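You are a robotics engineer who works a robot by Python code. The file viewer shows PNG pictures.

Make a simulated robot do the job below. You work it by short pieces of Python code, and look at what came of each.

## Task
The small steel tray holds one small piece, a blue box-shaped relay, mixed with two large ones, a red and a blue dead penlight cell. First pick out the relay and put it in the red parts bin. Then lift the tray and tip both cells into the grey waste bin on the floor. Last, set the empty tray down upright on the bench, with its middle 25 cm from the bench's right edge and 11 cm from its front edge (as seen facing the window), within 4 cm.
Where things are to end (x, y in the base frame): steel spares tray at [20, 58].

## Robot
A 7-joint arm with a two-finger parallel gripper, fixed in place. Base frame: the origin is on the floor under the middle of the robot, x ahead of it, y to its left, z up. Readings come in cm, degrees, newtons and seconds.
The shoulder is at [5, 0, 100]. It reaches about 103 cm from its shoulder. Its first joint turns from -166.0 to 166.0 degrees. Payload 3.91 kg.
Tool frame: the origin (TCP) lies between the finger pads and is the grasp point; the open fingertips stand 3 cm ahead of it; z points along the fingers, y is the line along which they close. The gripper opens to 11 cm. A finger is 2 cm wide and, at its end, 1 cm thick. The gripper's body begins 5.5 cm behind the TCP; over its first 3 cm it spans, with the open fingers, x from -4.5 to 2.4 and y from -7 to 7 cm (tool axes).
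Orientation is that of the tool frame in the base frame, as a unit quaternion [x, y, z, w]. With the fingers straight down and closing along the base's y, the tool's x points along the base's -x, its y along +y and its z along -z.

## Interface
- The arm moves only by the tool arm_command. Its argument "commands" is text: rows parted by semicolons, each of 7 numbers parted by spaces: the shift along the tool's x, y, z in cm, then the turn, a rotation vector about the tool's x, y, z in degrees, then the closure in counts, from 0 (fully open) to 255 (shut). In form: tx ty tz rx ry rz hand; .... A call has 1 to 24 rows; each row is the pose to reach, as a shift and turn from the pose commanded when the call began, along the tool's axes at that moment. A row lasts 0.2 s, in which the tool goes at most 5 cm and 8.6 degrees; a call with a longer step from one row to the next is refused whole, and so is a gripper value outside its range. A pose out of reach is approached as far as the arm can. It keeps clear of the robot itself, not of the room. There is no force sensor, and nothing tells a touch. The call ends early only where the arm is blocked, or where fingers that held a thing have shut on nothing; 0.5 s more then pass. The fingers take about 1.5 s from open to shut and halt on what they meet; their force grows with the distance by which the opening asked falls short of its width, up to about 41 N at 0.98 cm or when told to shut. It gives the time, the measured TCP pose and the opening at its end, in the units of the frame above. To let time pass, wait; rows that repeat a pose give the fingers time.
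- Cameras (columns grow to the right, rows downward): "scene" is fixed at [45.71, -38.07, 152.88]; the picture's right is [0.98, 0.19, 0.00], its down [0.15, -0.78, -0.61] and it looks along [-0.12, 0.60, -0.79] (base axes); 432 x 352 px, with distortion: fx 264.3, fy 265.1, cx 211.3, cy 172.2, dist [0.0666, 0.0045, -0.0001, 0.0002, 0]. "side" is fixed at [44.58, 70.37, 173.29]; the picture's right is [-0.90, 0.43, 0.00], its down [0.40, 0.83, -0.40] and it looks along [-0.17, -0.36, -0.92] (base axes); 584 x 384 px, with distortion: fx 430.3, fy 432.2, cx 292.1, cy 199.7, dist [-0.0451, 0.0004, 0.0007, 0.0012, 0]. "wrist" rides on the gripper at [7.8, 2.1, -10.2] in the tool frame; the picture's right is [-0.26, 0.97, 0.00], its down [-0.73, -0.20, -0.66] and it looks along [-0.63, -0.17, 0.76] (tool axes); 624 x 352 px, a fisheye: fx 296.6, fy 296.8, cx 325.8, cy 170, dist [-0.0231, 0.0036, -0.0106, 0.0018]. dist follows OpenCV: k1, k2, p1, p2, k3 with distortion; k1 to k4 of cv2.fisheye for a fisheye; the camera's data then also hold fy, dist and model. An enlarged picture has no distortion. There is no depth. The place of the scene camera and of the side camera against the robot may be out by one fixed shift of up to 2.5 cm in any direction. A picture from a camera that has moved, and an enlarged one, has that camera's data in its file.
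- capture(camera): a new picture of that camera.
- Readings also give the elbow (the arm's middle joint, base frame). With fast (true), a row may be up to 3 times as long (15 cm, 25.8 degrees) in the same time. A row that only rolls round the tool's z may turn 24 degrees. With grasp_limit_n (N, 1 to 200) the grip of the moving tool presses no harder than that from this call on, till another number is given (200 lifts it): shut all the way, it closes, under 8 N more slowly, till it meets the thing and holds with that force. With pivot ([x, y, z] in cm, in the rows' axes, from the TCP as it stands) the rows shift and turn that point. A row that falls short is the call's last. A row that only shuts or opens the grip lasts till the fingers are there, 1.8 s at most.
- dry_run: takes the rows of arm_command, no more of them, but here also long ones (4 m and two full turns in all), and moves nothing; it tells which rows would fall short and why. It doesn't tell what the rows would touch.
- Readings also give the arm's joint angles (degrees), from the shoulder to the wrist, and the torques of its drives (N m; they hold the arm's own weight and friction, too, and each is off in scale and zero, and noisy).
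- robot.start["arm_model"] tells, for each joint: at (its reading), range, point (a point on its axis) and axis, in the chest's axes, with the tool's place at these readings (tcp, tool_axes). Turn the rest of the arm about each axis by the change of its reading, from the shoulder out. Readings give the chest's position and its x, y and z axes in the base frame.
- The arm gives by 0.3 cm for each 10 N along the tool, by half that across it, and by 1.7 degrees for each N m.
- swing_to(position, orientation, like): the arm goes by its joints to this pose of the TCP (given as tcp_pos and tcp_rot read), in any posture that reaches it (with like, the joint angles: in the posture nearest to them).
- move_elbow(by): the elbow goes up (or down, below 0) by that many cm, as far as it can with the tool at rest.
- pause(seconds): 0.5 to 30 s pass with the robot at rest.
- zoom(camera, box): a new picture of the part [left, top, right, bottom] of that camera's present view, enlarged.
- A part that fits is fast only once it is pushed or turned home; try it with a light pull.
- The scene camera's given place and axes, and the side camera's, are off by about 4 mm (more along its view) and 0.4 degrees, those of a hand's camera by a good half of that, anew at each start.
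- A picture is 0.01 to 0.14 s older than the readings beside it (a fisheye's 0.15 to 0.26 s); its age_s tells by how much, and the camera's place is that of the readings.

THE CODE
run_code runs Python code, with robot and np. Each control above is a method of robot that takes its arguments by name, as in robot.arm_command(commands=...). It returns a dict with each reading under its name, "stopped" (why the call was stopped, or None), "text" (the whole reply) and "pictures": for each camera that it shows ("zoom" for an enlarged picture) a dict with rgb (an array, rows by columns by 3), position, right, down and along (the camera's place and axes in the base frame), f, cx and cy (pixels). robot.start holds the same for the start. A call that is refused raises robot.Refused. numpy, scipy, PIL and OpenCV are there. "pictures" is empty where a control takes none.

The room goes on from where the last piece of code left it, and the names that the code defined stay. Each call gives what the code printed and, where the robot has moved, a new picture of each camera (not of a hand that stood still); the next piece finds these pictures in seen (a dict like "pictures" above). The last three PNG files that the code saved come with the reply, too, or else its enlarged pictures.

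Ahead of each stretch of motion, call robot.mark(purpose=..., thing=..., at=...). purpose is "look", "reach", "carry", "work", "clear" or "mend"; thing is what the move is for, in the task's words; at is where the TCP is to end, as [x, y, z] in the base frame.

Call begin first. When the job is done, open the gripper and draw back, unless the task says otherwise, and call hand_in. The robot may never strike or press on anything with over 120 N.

Request:
begin()

```text
The code runs in /workdir/runs/start0.
t: 0.0
tcp_pos: [35.54, 30.02, 115.58]
tcp_rot: [0.001, 1.0, 0.001, 0.0]
width: 10.99
joint angles: [-44.3, -1.2, 0.1, 105.5, 0.1, 75.6, 44.4]
joint torques: [-0.03, -11.78, 0.01, -10.19, 0.09, 0.07, -0.06]
elbow: [7.36, 2.05, 142.36]
chest position: [0.05, 0.01, 99.96]
chest axes: [[1.0, -0.0002, 0.0], [0.0002, 1.0, -0.0001], [0.0, 0.0001, 1.0]]
at 0 s; pictures: scene, wrist, side
```

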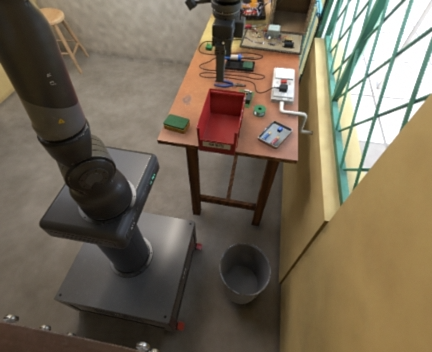

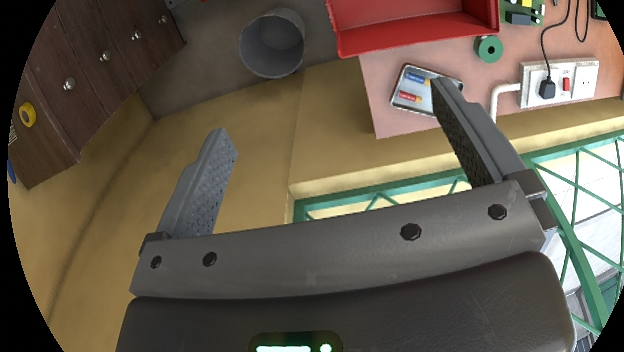

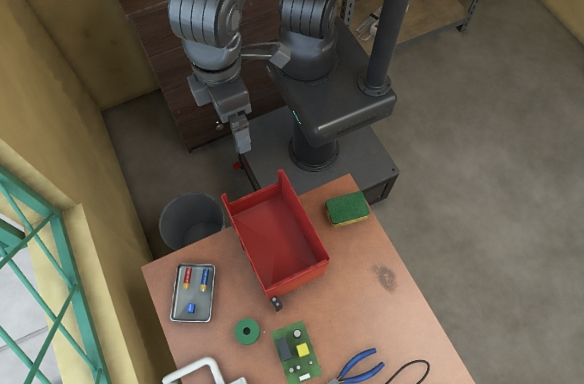

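```python
import cv2, json
from PIL import Image
print(robot.start.keys())
print(robot.start['arm_model'])
for k,v in robot.start['pictures'].items():
    print(k,{a:b for a,b in v.items() if a!='rgb'})
z1=robot.zoom(camera='side',box=[150,245,246,341])
z2=robot.zoom(camera='scene',box=[245,105,310,170])
z3=robot.zoom(camera='wrist',box=[375,45,475,135])
for n,z in (('a',z1),('b',z2),('c',z3)):
    p=z['pictures']['zoom']; print(p['rgb'].shape,{a:b for a,b in p.items() if a!='rgb'})
    Image.fromarray(p['rgb']).save(n+'.png')
```

```text
dict_keys(['stopped', 'text', 't', 'tcp_pos', 'tcp_rot', 'width', 'joint angles', 'joint torques', 'elbow', 'chest position', 'chest axes', 'pictures', 'arm_model'])
{'at': [-44.3, -1.2, 0.11, 105.5, 0.09, 75.63, 44.41], 'range': [[-164.0, 164.0], [-84.0, 118.0], [-147.0, 147.0], [2.0, 147.0], [-164.0, 164.0], [-115.0, 115.0], [-172.0, 172.0]], 'point': [[5.0, 0.0, -17.98], [5.0, -0.01, 0.02], [4.81, -0.19, 12.62], [7.19, 2.15, 42.1], [16.75, 11.51, 42.77], [35.58, 29.96, 36.06], [35.58, 29.97, 29.06]], 'axis': [[0.0, 0.0001, -1.0], [-0.6984, 0.7157, 0.0], [-0.0151, -0.0147, 0.9998], [-0.6998, 0.7143, 0.0], [0.6922, 0.6782, -0.2469], [-0.6995, 0.7146, 0.0016], [-0.0002, 0.002, -1.0]], 'slides': [False, False, False, False, False, False, False], 'tcp': [35.57, 30.0, 15.56], 'tool_axes': [[-1.0, 0.0003, 0.0002], [0.0003, 1.0, 0.002], [-0.0002, 0.002, -1.0]]}
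scene {'position': array([ 45.71, -38.07, 152.88]), 'right': array([0.9817, 0.1902, 0.    ]), 'down': array([ 0.151 , -0.7794, -0.6081]), 'along': array([-0.1157,  0.597 , -0.7939]), 'f': 264.3, 'cx': 211.3, 'cy': 172.2, 'fy': 265.1, 'dist': array([ 0.0666,  0.0045, -0.0001,  0.0002,  0.    ]), 'model': 'radial', 'age_s': 0.101}
wrist {'position': array([ 27.76,  32.1 , 125.77]), 'right': array([0.2588, 0.966 , 0.0016]), 'down': array([ 0.7289, -0.1964,  0.6559]), 'along': array([ 0.6338, -0.1686, -0.7549]), 'f': 296.6, 'cx': 325.8, 'cy': 170.0, 'fy': 296.8, 'dist': array([-0.0231,  0.0036, -0.0106,  0.0018]), 'model': 'fisheye', 'age_s': 0.24}
side {'position': array([ 44.58,  70.37, 173.29]), 'right': array([-0.9007,  0.4344,  0.    ]), 'down': array([ 0.3986,  0.8264, -0.3978]), 'along': array([-0.1728, -0.3583, -0.9175]), 'f': 430.3, 'cx': 292.1, 'cy': 199.7, 'fy': 432.2, 'dist': array([-0.0451,  0.0004,  0.0007,  0.0012,  0.    ]), 'model': 'radial', 'age_s': 0.086}
(385, 584, 3) {'position': array([ 44.58,  70.37, 173.29]), 'right': array([-0.9007,  0.4344,  0.    ]), 'down': array([ 0.3986,  0.8264, -0.3978]), 'along': array([-0.1728, -0.3583, -0.9175]), 'f': 1708.5, 'cx': 668.8, 'cy': -179.3, 'age_s': 0.086}
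(349, 432, 3) {'position': array([ 45.71, -38.07, 152.88]), 'right': array([0.9817, 0.1902, 0.    ]), 'down': array([ 0.151 , -0.7794, -0.6081]), 'along': array([-0.1157,  0.597 , -0.7939]), 'f': 1431.8, 'cx': -139.5, 'cy': 360.9, 'age_s': 0.101}
(624, 624, 3) {'position': array([ 27.76,  32.1 , 125.77]), 'right': array([0.2588, 0.966 , 0.0016]), 'down': array([ 0.7289, -0.1964,  0.6559]), 'along': array([ 0.6338, -0.1686, -0.7549]), 'f': 1450.3, 'cx': -244.6, 'cy': 761.9, 'age_s': 0.24}
at 0 s; pictures: a.png, b.png, c.png
```

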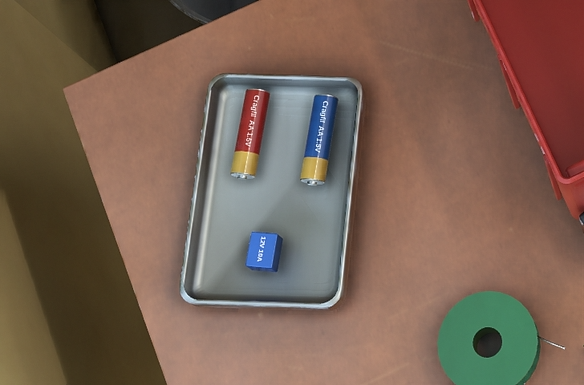

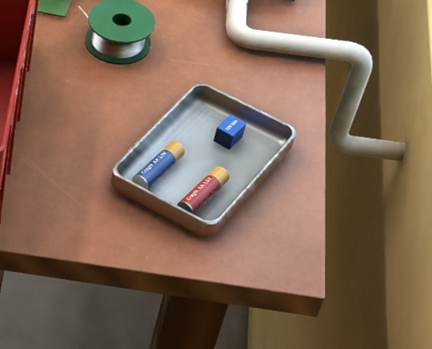

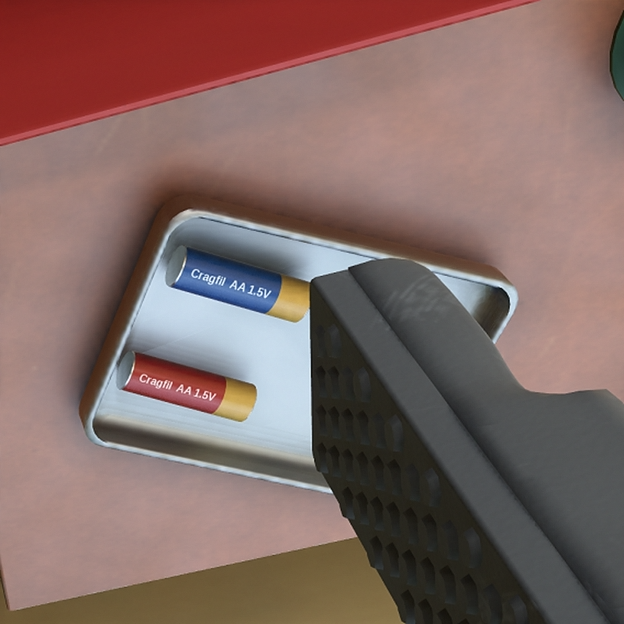

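```python
from scipy.spatial.transform import Rotation as Rot, Slerp
def ray(p,u,v):
    f=p['f'];fy=p.get('fy',f)
    K=np.array([[f,0,p['cx']],[0,fy,p['cy']],[0,0,1.]])
    pt=np.array([[[u,v]]],float)
    if p.get('model')=='fisheye': x,y=cv2.fisheye.undistortPoints(pt,K,np.array(p['dist'],float))[0,0]
    elif p.get('model')=='radial': x,y=cv2.undistortPoints(pt,K,np.array(p['dist'],float))[0,0]
    else: x,y=(u-p['cx'])/f,(v-p['cy'])/fy
    d=x*np.array(p['right'])+y*np.array(p['down'])+np.array(p['along'])
    return np.array(p['position'],float),d/np.linalg.norm(d)
def proj(p,P):
    P=np.atleast_2d(P).astype(float)-p['position']
    C=np.stack([P@p['right'],P@p['down'],P@p['along']],1)
    f=p['f'];fy=p.get('fy',f)
    K=np.array([[f,0,p['cx']],[0,fy,p['cy']],[0,0,1.]])
    if p.get('model')=='fisheye': return cv2.fisheye.projectPoints(C[None],np.zeros(3),np.zeros(3),K,np.array(p['dist'],float))[0][0]
    d=np.array(p['dist'],float) if p.get('model')=='radial' else np.zeros(5)
    return cv2.projectPoints(C,np.zeros(3),np.zeros(3),K,d)[0][:,0]
def onz(p,u,v,z):
    o,d=ray(p,u,v); return o+d*(z-o[2])/d[2]
def tri(*obs):
    A=np.zeros((3,3));b=np.zeros(3);rs=[ray(*o) for o in obs]
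    for o,d in rs:
        M=np.eye(3)-np.outer(d,d);A+=M;b+=M@o
    P=np.linalg.solve(A,b)
    return P.round(2),[round(float(np.linalg.norm(np.cross(P-o,d))),2) for o,d in rs]
A,B,C=[z['pictures']['zoom'] for z in (z1,z2,z3)]
pts={'corner':((63,89),(324,298),(10,611)),
'red band':((247,152),(212,176),(222,393)),
'blue band':((316,157),(167,152),(276,293)),
}
for k,(a,b,c) in pts.items():
    print(k,tri((A,*a),(B,*b)),tri((A,*a),(C,*c)),tri((B,*b),(C,*c)))
print('relay top',tri((A,262,250),(B,231,125)))
print('spool',tri((A,487,342),(B,121,20)))
def zoom(cam,box,name=None,s=2):
    p=robot.zoom(camera=cam,box=box)['pictures']['zoom']
    if name: 
        im=Image.fromarray(p['rgb']); im.resize((im.width*s,im.height*s),Image.LANCZOS).save(name)
    return p
D=zoom('side',[130,150,490,384],'a.png')
E=zoom('scene',[150,45,320,180],'b.png',3)
F=zoom('wrist',[220,0,540,150],'c.png')
```

```text
corner (array([65.51, 32.08, 75.2 ]), [0.01, 0.01]) (array([64.93, 32.93, 75.87]), [0.67, 0.67]) (array([65.9 , 33.44, 73.71]), [0.03, 0.03])
red band (array([56.89, 40.83, 77.05]), [0.03, 0.03]) (array([56.15, 41.64, 77.82]), [0.8, 0.8]) (array([57.11, 42.72, 75.13]), [0.12, 0.12])
blue band (array([53.47, 42.78, 77.  ]), [0.03, 0.03]) (array([52.72, 43.61, 78.05]), [0.8, 0.8]) (array([53.64, 44.84, 75.01]), [0.08, 0.08])
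relay top (array([58.02, 46.38, 77.24]), [0.06, 0.06])
spool (array([48.75, 56.37, 77.86]), [0.07, 0.07])
at 0 s; pictures: a.png, b.png, c.png
```

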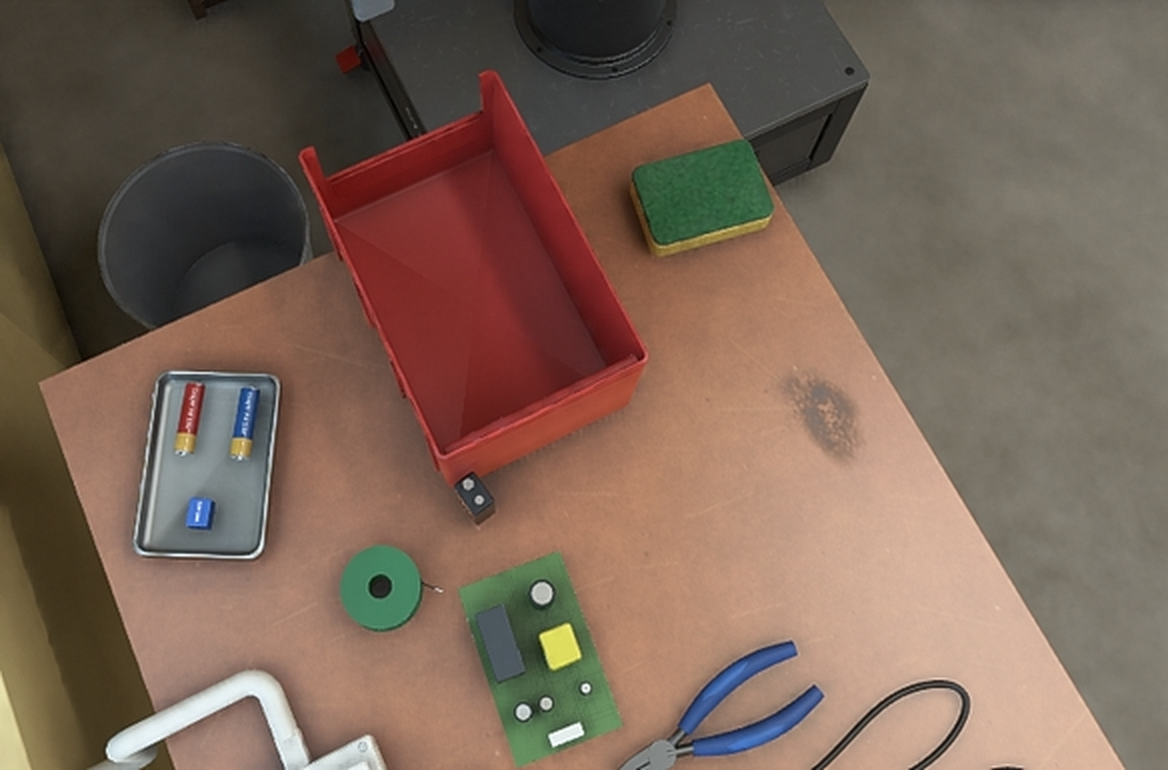

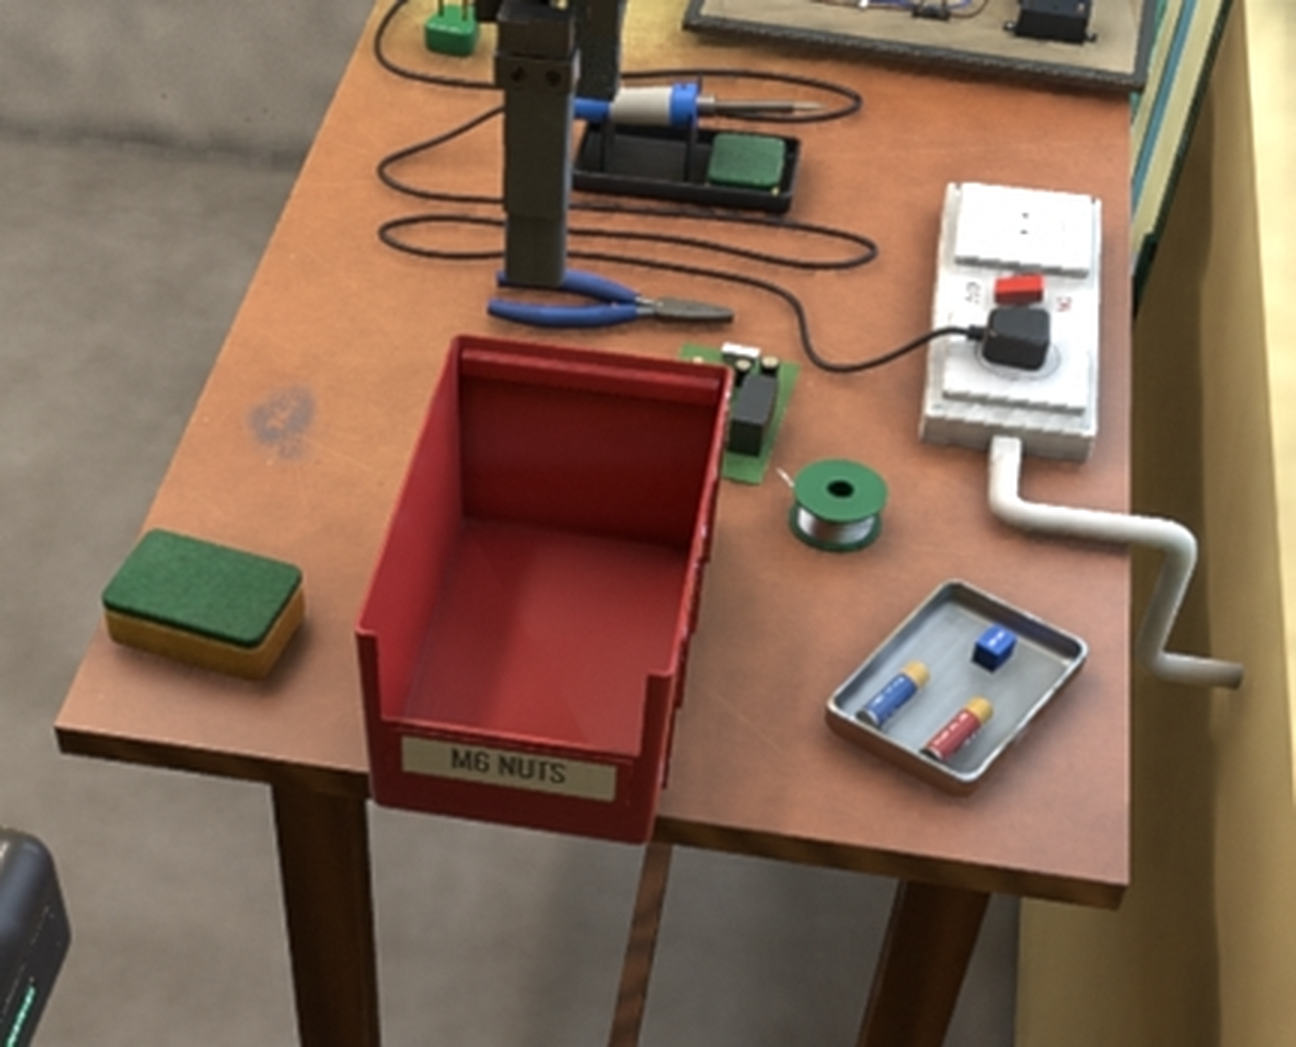

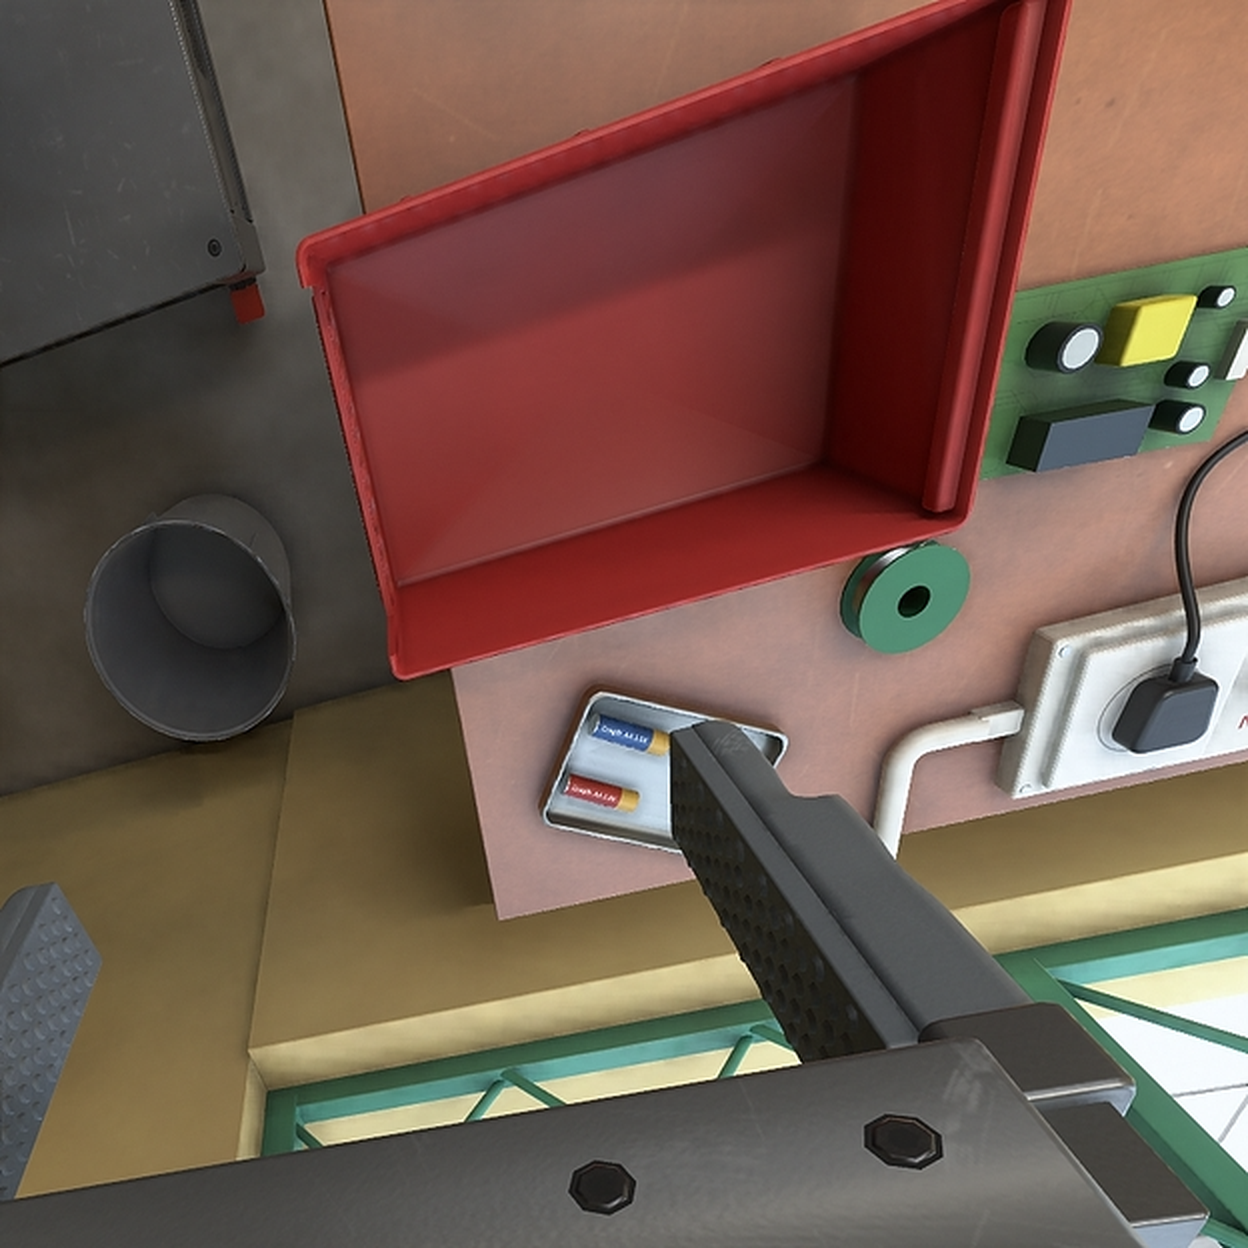

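```python
from scipy.optimize import least_squares
def d_(u,v): return (D,(u+.5)/2-.5,(v+.5)/2-.5)
def e_(u,v): return (E,(u+.5)/3-.5,(v+.5)/3-.5)
def f_(u,v): return (F,(u+.5)/2-.5,(v+.5)/2-.5)
obs={'corner':[(A,63,89),(B,324,298),(C,10,611)],
'spool':[(A,487,342),(B,121,20),f_(913,600)],
'bin far right top':[d_(440,459),e_(731,368),f_(965,526)],
'bin near right top':[d_(302,150),e_(671,676),f_(397,678)],
'bin near left top':[d_(494,71),e_(358,630),f_(299,244)],
'bin floor far left':[None,e_(463,517),f_(858,70)],
'bin floor near left':[d_(494,150),None,f_(329,266)],
'cap':[d_(542,593),None,f_(1080,347)],
'cap2':[d_(523,712),e_(770,361),f_(1189,417)],
'cap3':[d_(545,703),e_(743,365),f_(1197,375)],
'cap4':[d_(586,688),e_(699,359),f_(1226,296)],
'yellow':[d_(561,645),None,f_(1158,330)],
'redband':[(A,247,152),(B,212,176),(C,222,393)],
'blueband':[(A,316,157),(B,167,152),(C,276,293)],
}
def sh(p,s):
    q=dict(p);q['position']=p['position']+s;return q
def tri2(obs):
    Am=np.zeros((3,3));b=np.zeros(3);rs=[ray(*o) for o in obs]
    for o,d in rs:
        M=np.eye(3)-np.outer(d,d);Am+=M;b+=M@o
    P=np.linalg.solve(Am,b)
    return P,np.concatenate([np.cross(P-o,d) for o,d in rs])
def res(s,show=False):
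    r=[]
    for k,o in obs.items():
        oo=[((sh(x[0],s) if i<2 else x[0]),x[1],x[2]) for i,x in enumerate(o) if x is not None]
        P,e=tri2(oo); r.append(e)
        if show: print(k,P.round(2),np.linalg.norm(e).round(2))
    return np.concatenate(r)
S=least_squares(res,np.zeros(3),loss='soft_l1',f_scale=.2).x;print(S);res(S,True)
G=zoom('side',[170,50,280,160],'a.png')
H=zoom('scene',[180,0,270,90],'b.png')
I=zoom('scene',[190,215,310,325],'c.png')
```

```text
[-1.19536483  1.31100523  0.55525525]
corner [64.33 33.39 75.8 ] 0.08
spool [47.55 57.69 78.41] 0.1
bin far right top [40.79 53.75 88.56] 0.14
bin near right top [40.68 30.58 88.57] 0.24
bin near left top [26.16 30.73 88.54] 0.08
bin floor far left [26.63 53.09 76.95] 0.05
bin floor near left [26.7  31.3  76.64] 0.02
cap [37.95 62.8  78.96] 0.01
cap2 [42.33 68.87 78.47] 0.18
cap3 [40.78 68.99 77.92] 0.14
cap4 [38.   69.32 77.73] 0.21
yellow [38.26 66.24 78.54] 0.04
redband [55.67 42.15 77.55] 0.1
blueband [52.27 44.12 77.55] 0.07
at 0 s; pictures: a.png, b.png, c.png
```

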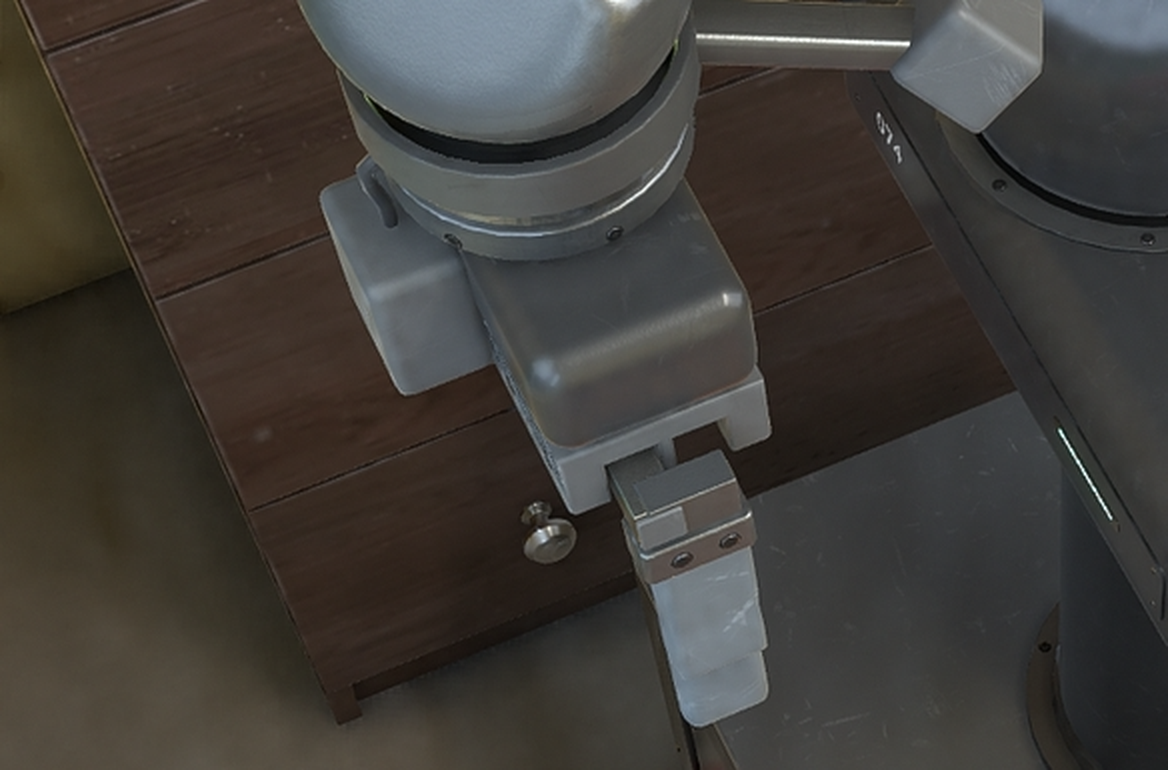

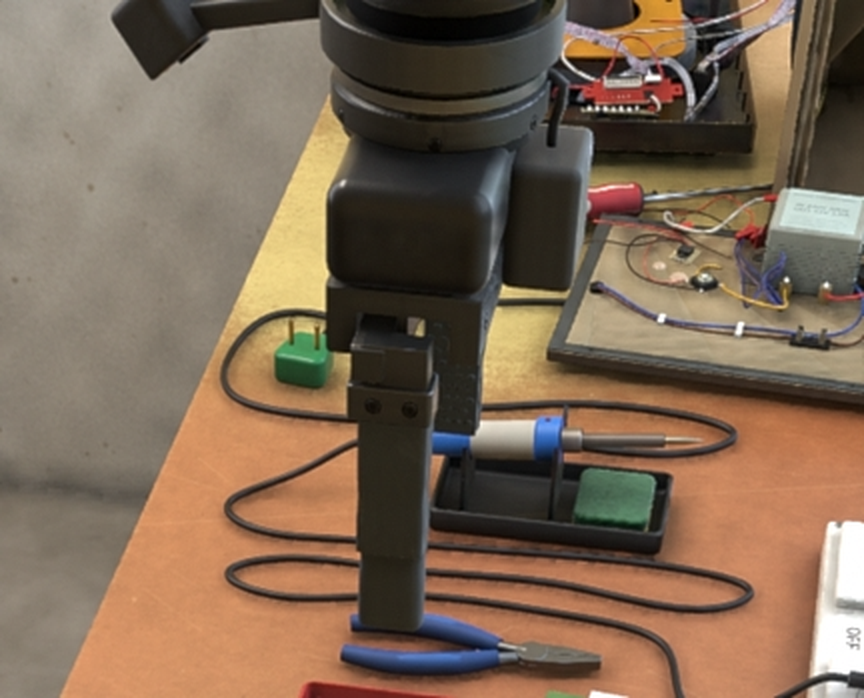

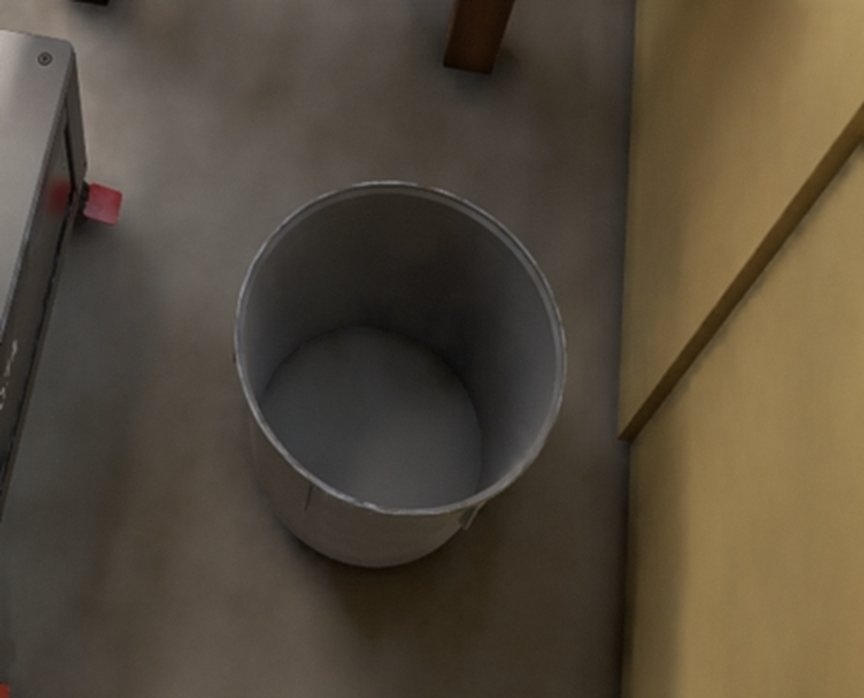

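```python
As,Bs,Ds,Es,Gs,Hs,Is=[sh(p,S) for p in (A,B,D,E,G,H,I)]
def h(p,u,v,s=2): return (p,(u+.5)/s-.5,(v+.5)/s-.5)
print('tip check side',proj(Gs,[[35.54,36.5,112.6],[35.54,35.5,112.6]])*2, 'scene',proj(Hs,[[35.54,23.5,112.6],[35.54,24.5,112.6]])*2)
rim=[h(Is,*q) for q in [(390,183),(300,209),(237,330),(262,425),(330,493),(410,513),(500,486),(565,365),(530,262),(470,205)]]+[h(Ds,*q) for q in [(212,143),(140,167),(99,245),(120,303),(280,170),(309,225)]]+[h(F,*q) for q in [(87,620),(110,550),(180,521),(260,565),(296,645),(265,718),(200,741),(120,705)]]
def rr(x): return [np.linalg.norm(onz(*o,x[2])[:2]-x[:2])-x[3] for o in rim]
r=least_squares(rr,[52,2,30,13]);print('waste',r.x,np.round(r.fun,2))
for q in [(40,382),(709,83),(1120,768),(890,380),(150,710)]: print('bench',onz(*h(Ds,*q),75.9).round(1))
print('corner2',tri(h(Ds,709,83),h(Es,55,726,3)))
print('sponge',tri(h(Ds,745,140),h(Es,103,603,3)),tri(h(Ds,655,244),h(Es,302,570,3)),tri(h(Ds,773,213),h(Es,153,530,3)))
print('pliers',onz(*h(Ds,795,648),76.9),onz(*h(Ds,820,690),76.9),'cable',onz(*h(Ds,940,682),76.2),onz(*h(Ds,880,705),76.2),onz(*h(Ds,968,705),76.2))
print('target px',proj(Ds,[20,58,75.9])*2)
print('wall floor',onz(*h(Is,620,438),0),onz(*h(Is,633,10),0),onz(*h(Is,630,450),0),onz(*h(Is,622,690),0))
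print('pipe',tri(h(Ds,255,682),h(Es,1005,510,3)),tri(h(Ds,120,745),h(Es,1182,535,3)))
J=sh(zoom('side',[160,258,225,328],'a.png'),S)
K_=sh(zoom('scene',[252,115,298,153],'b.png',3),S)
Image.fromarray(C['rgb']).resize((1248,1248),Image.LANCZOS).save('c.png')
```

```text
tip check side [[704.42911481 710.78068764]
 [687.82834851 677.51539293]] scene [[403.90054078 631.11242614]
 [409.04114784 613.38105762]]
waste [52.33264784  6.24555892 26.99312561 11.83177032] [ 0.02  0.18  0.09  0.04  0.07 -0.11 -0.18 -0.11 -0.33 -0.09 -0.07  0.33
  0.31  0.06 -0.43 -0.12 -0.22  0.14  0.31 -0.16  0.22  0.03 -0.07  0.08]
bench [64.2 33.4 75.9]
bench [ 8.6 33.1 75.9]
bench [ 8.6 88.8 75.9]
bench [ 8.4 60.1 75.9]
bench [64.5 57.9 75.9]
corner2 (array([ 8.68, 33.29, 76.3 ]), [0.06, 0.06])
sponge (array([ 9.66, 39.88, 79.24]), [0.01, 0.01]) (array([19.62, 44.34, 79.32]), [0.12, 0.12]) (array([10.69, 45.98, 79.32]), [0.05, 0.05])
pliers [24.1584913 73.1169849 76.9      ] [23.99590166 76.10894993 76.9       ] cable [16.39851536 79.18374821 76.2       ] [20.75199594 78.66986018 76.2       ] [15.50295152 81.20142995 76.2       ]
target px [[736.04923421 421.97052241]]
wall floor [73.15055674 10.70302233  0.        ] [72.82402363 52.02448426  0.        ] [74.01882013  9.88203821  0.        ] [74.04407944 -8.35062032  0.        ]
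pipe (array([57.24, 59.47, 77.09]), [0.14, 0.14]) (array([66.87, 59.22, 77.01]), [0.17, 0.17])
at 0 s; pictures: a.png, b.png, c.png
```

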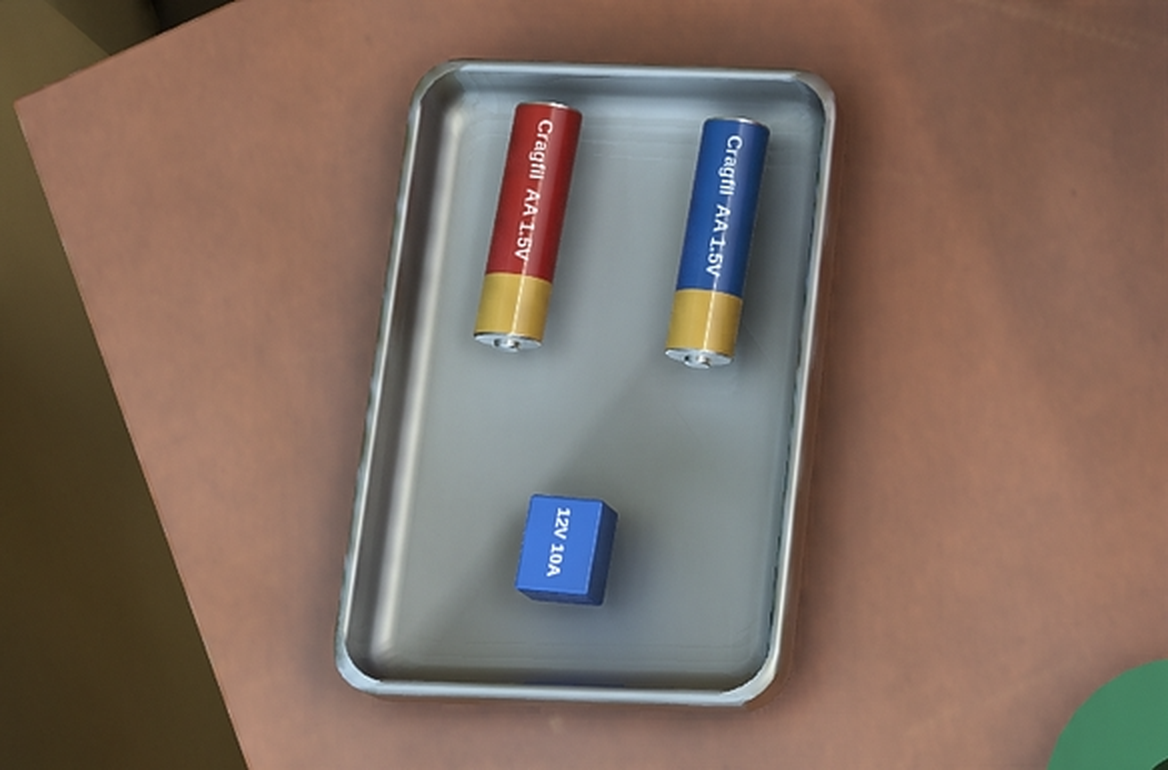

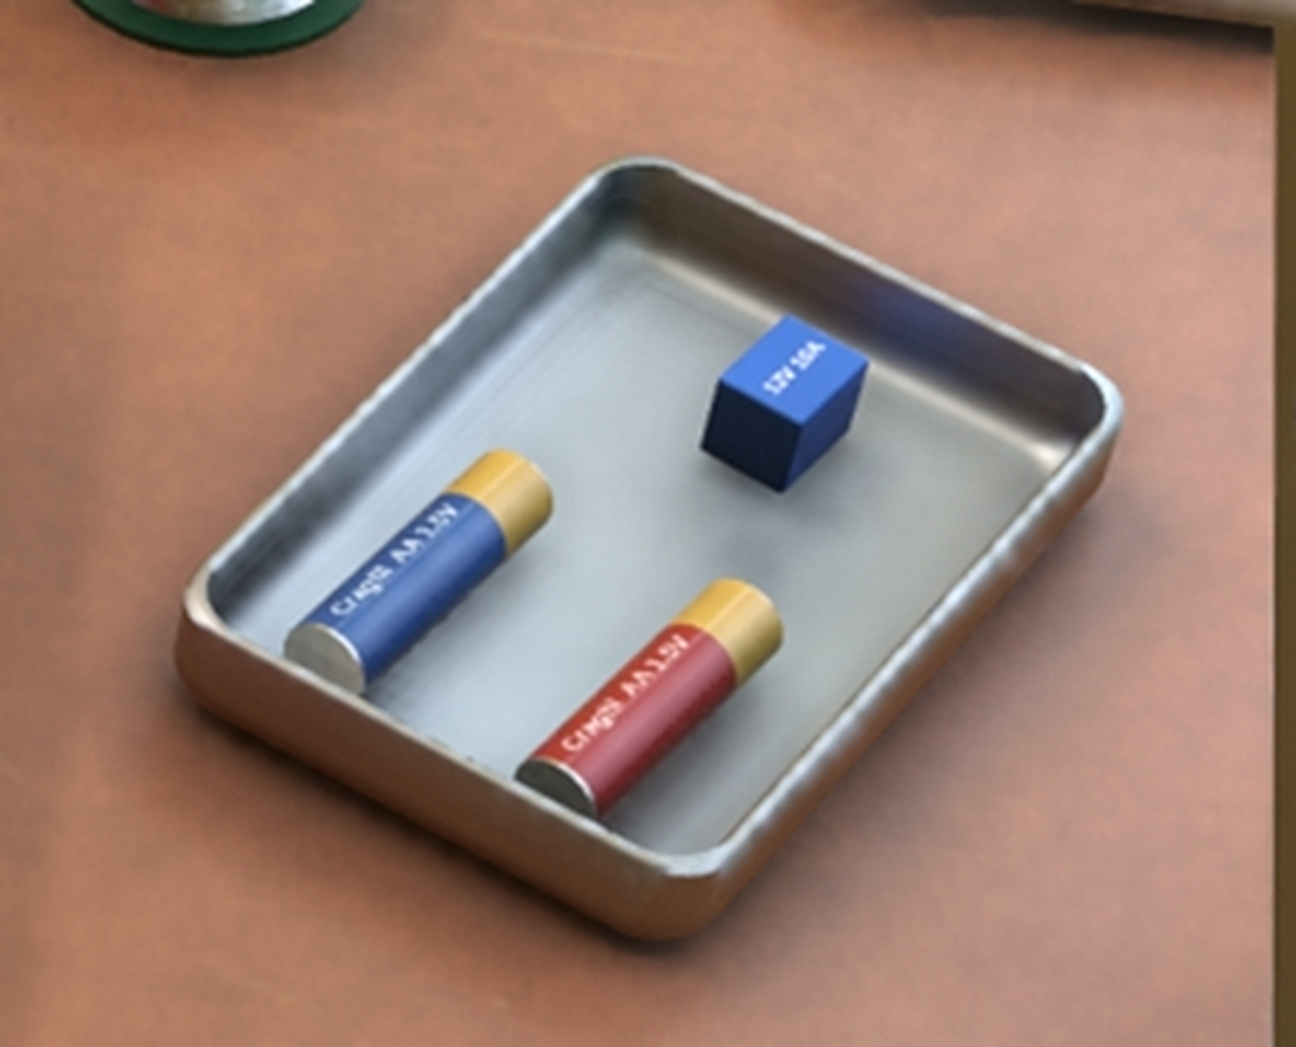

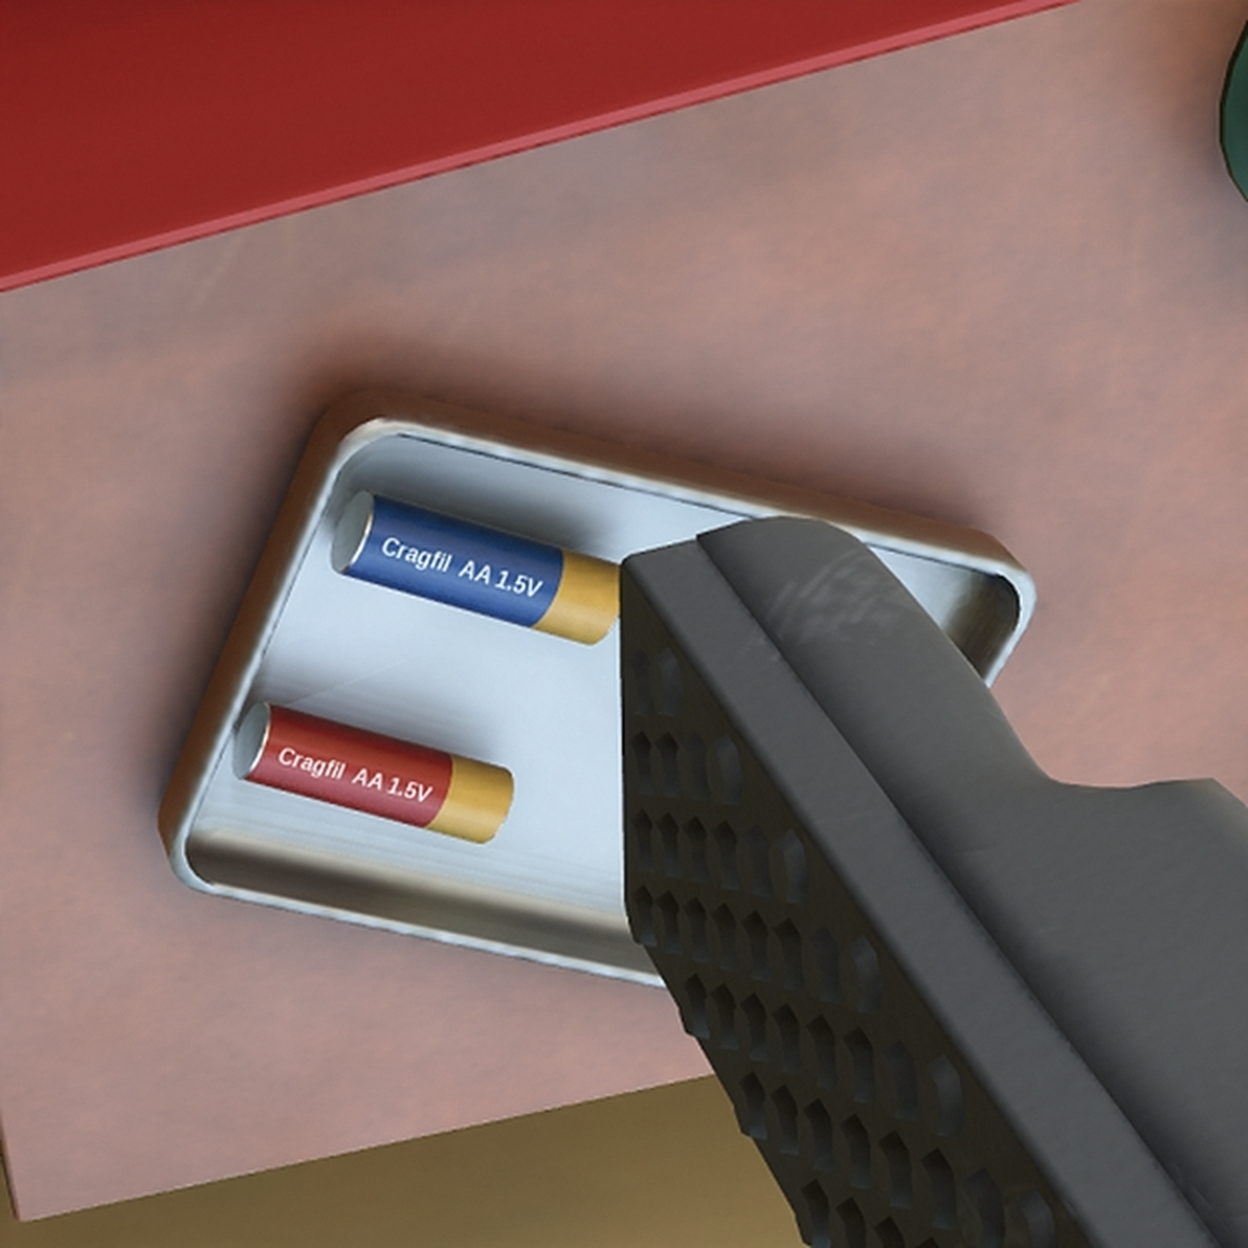

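```python
rel=[tri(h(J,*a),h(K_,*b,3)) for a,b in [((531,494),(800,423)),((602,498),(720,378)),((589,594),(790,315)),((516,589),(868,359))]]
for r in rel: print(r)
print('relay bottom',tri(h(J,618,513),h(K_,701,446,3)))
RC=np.mean([r[0] for r in rel],0);print(RC)
# rim centre lines
edges={'-u':[h(J,500,66),h(J,770,74),h(K_,260,655,3),h(K_,620,848,3),h(C,310,515),h(C,200,790)],
'+u':[h(J,400,689),h(J,720,698),h(K_,720,191,3),h(K_,1050,354,3)],
'+v':[h(J,826,140),h(J,780,640),h(K_,240,537,3),h(K_,570,208,3),h(C,450,435),h(C,950,555)],
'-v':[h(J,410,140),h(J,345,620),h(K_,760,815,3),h(K_,1080,470,3),h(C,250,897),h(C,620,972)]}
def rr(x):
    c=x[:2];z=x[2];a=np.radians(x[3]);u=np.array([np.cos(a),np.sin(a)]);v=np.array([-u[1],u[0]]);r=[]
    for k,os_ in edges.items():
        n=(u if k[1]=='u' else v)*(1 if k[0]=='+' else -1);L=x[4] if k[1]=='u' else x[5]
        r+=[(onz(*o,z)[:2]-c)@n-L/2 for o in os_]
    return r
r=least_squares(rr,[55,44,78,60,13,9]);print(r.x,np.round(r.fun,2))
```

```text
(array([57.  , 46.48, 77.85]), [0.05, 0.05])
(array([55.77, 47.18, 77.88]), [0.08, 0.08])
(array([56.71, 48.83, 77.8 ]), [0.12, 0.12])
(array([57.94, 48.11, 77.79]), [0.06, 0.06])
relay bottom (array([55.76, 47.24, 76.44]), [0.08, 0.08])
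[56.855 47.65  77.83 ]
[55.10161801 44.6594326  77.64541943 62.31217994 12.71897007  8.72513818] [ 0.01  0.03 -0.03  0.03  0.01 -0.05 -0.01 -0.05  0.06  0.   -0.01  0.15
  0.03 -0.09 -0.02 -0.05 -0.05 -0.13 -0.02  0.15  0.04 -0.  ]
at 0 s; pictures: none, as the robot has not moved
```

```python
T0=np.array([35.54,30.02,115.58])
def ony(p,u,v,y):
    o,d=ray(p,u,v); return o+d*(y-o[1])/d[1]
for q in [(572,513),(770,437)]: print('rail+',(onz(*h(Gs,*q),121.08)-T0).round(1))
for q in [(328,350),(475,358)]: print('rail-',(onz(*h(Hs,*q),121.08)-T0).round(1))
for y in (30.6,31.1,32.1,33.1):
    print('cam',y,[(ony(*h(Hs,*q),y)-T0).round(1) for q in [(152,79),(112,22),(205,40)]])
print('cam side',[(ony(*h(Gs,*q),33.3)-T0).round(1) for q in [(978,132),(893,75),(1040,60)]])
print(proj(Gs,[27.76,32.1,125.77])*2,proj(Hs,[27.76,32.1,125.77])*2)
print('box',[(ony(*h(Hs,*q),27.5)-T0).round(1) for q in [(575,290),(590,135)]],[(ony(*h(Gs,*q),32.5)-T0).round(1) for q in [(400,393),(365,290)]])
M=robot.start['arm_model'];q0=np.array(M['at']);PT=np.array(M['point']);AX=np.array(M['axis']);RG=np.array(M['range'])
def fk(q):
    R=np.eye(3);t=np.zeros(3);ps=[]
    for i in range(7):
        ps.append(R@PT[i]+t+[0,0,100])
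        Ri=Rot.from_rotvec(AX[i]/np.linalg.norm(AX[i])*np.radians(q[i]-q0[i])).as_matrix()
        t=t+R@(PT[i]-Ri@PT[i]);R=R@Ri
    return R@np.array(M['tcp'])+t+[0,0,100],Rot.from_matrix(R@np.array(M['tool_axes']).T),np.array(ps)
def ik(P,R,qi):
    def f(q):
        p,r,_=fk(q);return np.r_[p-P,(r*R.inv()).as_rotvec()*30,(q-qi)*.002,q[2]*.001]
    r=least_squares(f,np.clip(qi,RG[:,0]+.1,RG[:,1]-.1),bounds=(RG[:,0],RG[:,1]));return r.x,np.linalg.norm(r.fun[:6])
DOWN=Rot.from_quat([0,1,0,0])
def ori(yaw,pitch=0): # pitch>0: fingers swing toward the yaw heading
    return Rot.from_euler('z',yaw,degrees=True)*Rot.from_euler('y',-pitch,degrees=True)*DOWN
q=q0
for P,R in [([56.85,47.65,79.6],ori(60)),([33,42,80.3],ori(10)),([56.5,47.3,79.4],ori(62,-20)),([56,45,90],ori(62,-20)),([53,15,88],ori(62,-20)),([53,12,60],ori(62,-20)),([54,12,48],ori(62,0)),([54,10,46],ori(62,40)),([53,8,46],ori(62,70)),([52,5,46],ori(62,90)),([51,3,46],ori(62,110))]:
    q,e=ik(np.array(P),R,q);print(P,q.round(0),round(e,2),fk(q)[2][[3,5]].round(0).tolist())
```

```text
rail+ [1.7 5.8 5.5]
rail+ [-2.8  5.8  5.5]
rail- [-2.7 -5.5  5.5]
rail- [ 1.6 -5.1  5.5]
cam 30.6 [array([-9.3,  0.6, 10. ]), array([-10.4,   0.6,  11.5]), array([-7.6,  0.6, 11.2])]
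cam 31.1 [array([-9.4,  1.1,  9.8]), array([-10.5,   1.1,  11.3]), array([-7.7,  1.1, 11. ])]
cam 32.1 [array([-9.7,  2.1,  9.4]), array([-10.8,   2.1,  10.9]), array([-8. ,  2.1, 10.6])]
cam 33.1 [array([-10. ,   3.1,   9. ]), array([-11.1,   3.1,  10.5]), array([-8.2,  3.1, 10.2])]
cam side [array([-8.9,  3.3,  9.2]), array([-7.1,  3.3, 11.8]), array([-10.3,   3.3,  10.6])]
[[901.17122025  75.01269328]] [[210.95551434  56.15627587]]
box [array([ 4.2, -2.5,  6.5]), array([ 4.2, -2.5, 10.8])] [array([4. , 2.5, 6.9]), array([ 4. ,  2.5, 10.3])]
[56.85, 47.65, 79.6] [-36.  55.  11.  74. -12.  53. -10.] 0.0 [[34.0, 22.0, 121.0], [57.0, 48.0, 100.0]]
[33, 42, 80.3] [-59.  33.  -3. 115.   3.  31.  43.] 0.0 [[19.0, 22.0, 133.0], [33.0, 42.0, 101.0]]
[56.5, 47.3, 79.4] [-44.  65.   2.  54.  -8.  80. -15.] 0.0 [[34.0, 27.0, 114.0], [60.0, 53.0, 99.0]]
[56, 45, 90] [-43.  54.   1.  59.  -7.  86. -17.] 0.0 [[32.0, 25.0, 121.0], [59.0, 51.0, 109.0]]
[53, 15, 88] [-26.  32.  -4. 105. -12.  59. -32.] 0.0 [[28.0, 11.0, 134.0], [56.0, 21.0, 107.0]]
[53, 12, 60] [-24.  62.  -6. 101. -14.  33. -28.] 0.0 [[41.0, 16.0, 116.0], [56.0, 18.0, 79.0]]
[54, 12, 48] [-12.  74.   2.  99. -17.   8. -33.] 0.0 [[46.0, 9.0, 108.0], [54.0, 12.0, 69.0]]
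[54, 10, 46] [ 22.  85.  19. 103. -59. -24. -25.] 0.0 [[45.0, -14.0, 100.0], [48.0, -2.0, 62.0]]
[53, 8, 46] [ 29.  96.  15.  94. -86. -55. -12.] 0.0 [[42.0, -19.0, 92.0], [44.0, -9.0, 53.0]]
[52, 5, 46] [ 33. 105.  13.  82. -97. -76.  -6.] 0.0 [[38.0, -21.0, 85.0], [42.0, -13.0, 46.0]]
[51, 3, 46] [  35.  116.   14.   67. -103.  -96.   -1.] 0.0 [[35.0, -20.0, 78.0], [42.0, -14.0, 39.0]]
at 0 s; pictures: none, as the robot has not moved
```

```python
from scipy.interpolate import PchipInterpolator
CP=np.array([35.55,30.01,115.57]);CR=Rot.from_quat([0.0005,1,0.001,0]);CG=0
def cnt(w): return int(round(np.clip(255*(1-w/11),0,255)))
def rows_for(poses,P0,R0):
    out=[]
    for P,R,g in poses:
        t=R0.inv().apply(np.array(P)-P0);r=np.degrees((R0.inv()*R).as_rotvec())
        out.append(' '.join('%.3f'%a for a in np.r_[t,r])+' %d'%g)
    return '; '.join(out)
def send(poses,**kw):
    global CP,CR,CG
    for i in range(0,len(poses),24):
        ch=poses[i:i+24]
        r=robot.arm_command(commands=rows_for(ch,CP,CR),**kw)
        CP,CR,CG=np.array(ch[-1][0],float),ch[-1][1],ch[-1][2]
        print(r['t'],r['tcp_pos'],'aim',CP.round(2),'rot err',np.degrees((Rot.from_quat(r['tcp_rot'])*CR.inv()).as_rotvec()).round(1),'w',r['width'],r['joint angles'],r['joint torques'],r['stopped'])
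        if r['stopped']: print(r['text']);break
    return r
def path(W,v=3.5,w=7.,ramp=3):
    """W rows: x y z yaw pitch count. Smooth path, eased at both ends."""
    W=np.array(W,float)
    def cost(d): return np.maximum(np.linalg.norm(d[:,:3],axis=1)/v,np.linalg.norm(d[:,3:5],axis=1)/w)
    s=np.r_[0,np.cumsum(cost(np.diff(W,axis=0))+1e-6)]
    X=PchipInterpolator(s,W)(np.linspace(0,s[-1],600))
    L=np.r_[0,np.cumsum(cost(np.diff(X,axis=0))+1e-9)]
    n=1
    while True:
        sp=np.minimum(1,np.minimum(np.arange(1,n+1),np.arange(n,0,-1))/(ramp+1))
        if sp.sum()>=L[-1]: break
        n+=1
    t=np.cumsum(sp)/sp.sum()*L[-1]
    Y=np.stack([np.interp(t,L,X[:,k]) for k in range(6)],1)
    return [(y[:3],ori(y[3],y[4]),int(round(y[5]))) for y in Y]
g=cnt(4.0)
P1=path([[*CP,0,0,0],[53.5,45,98,52,0,g*0.85],[56.85,47.65,85.5,60,0,g]])
print(len(P1),robot.dry_run(commands=rows_for(P1,CP,CR))['text'])
robot.mark(purpose='reach',thing='blue relay',at=[56.85,47.65,79.7])
r=send(P1)
W1=robot.capture(camera='wrist')['pictures']['wrist']
c=proj(W1,RC)[0];print(c)
Z1=zoom('wrist',[int(c[0]-70),int(c[1]-70),int(c[0]+70),int(c[1]+70)],'a.png')
print(proj(Z1,[r_[0] for r_ in rel])*2)
```

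```text
16 every row is in reach
3.8 [56.81, 47.66, 85.39] aim [56.85 47.65 85.5 ] rot err [-0.2  0.3 -0.3] w 4.14 [-38.4, 49.9, 7.3, 72.8, -6.5, 57.9, -13.1] [0.45, -30.57, 0.82, -9.52, 0.04, 0.15, -0.14] None
[324.95478542  85.06695641]
[[516.78408195 602.32400182]
 [688.54718306 557.20167031]
 [745.41058751 768.45214559]
 [582.17385853 807.35145591]]
at 4 s; pictures: scene, wrist, side, a.png
```

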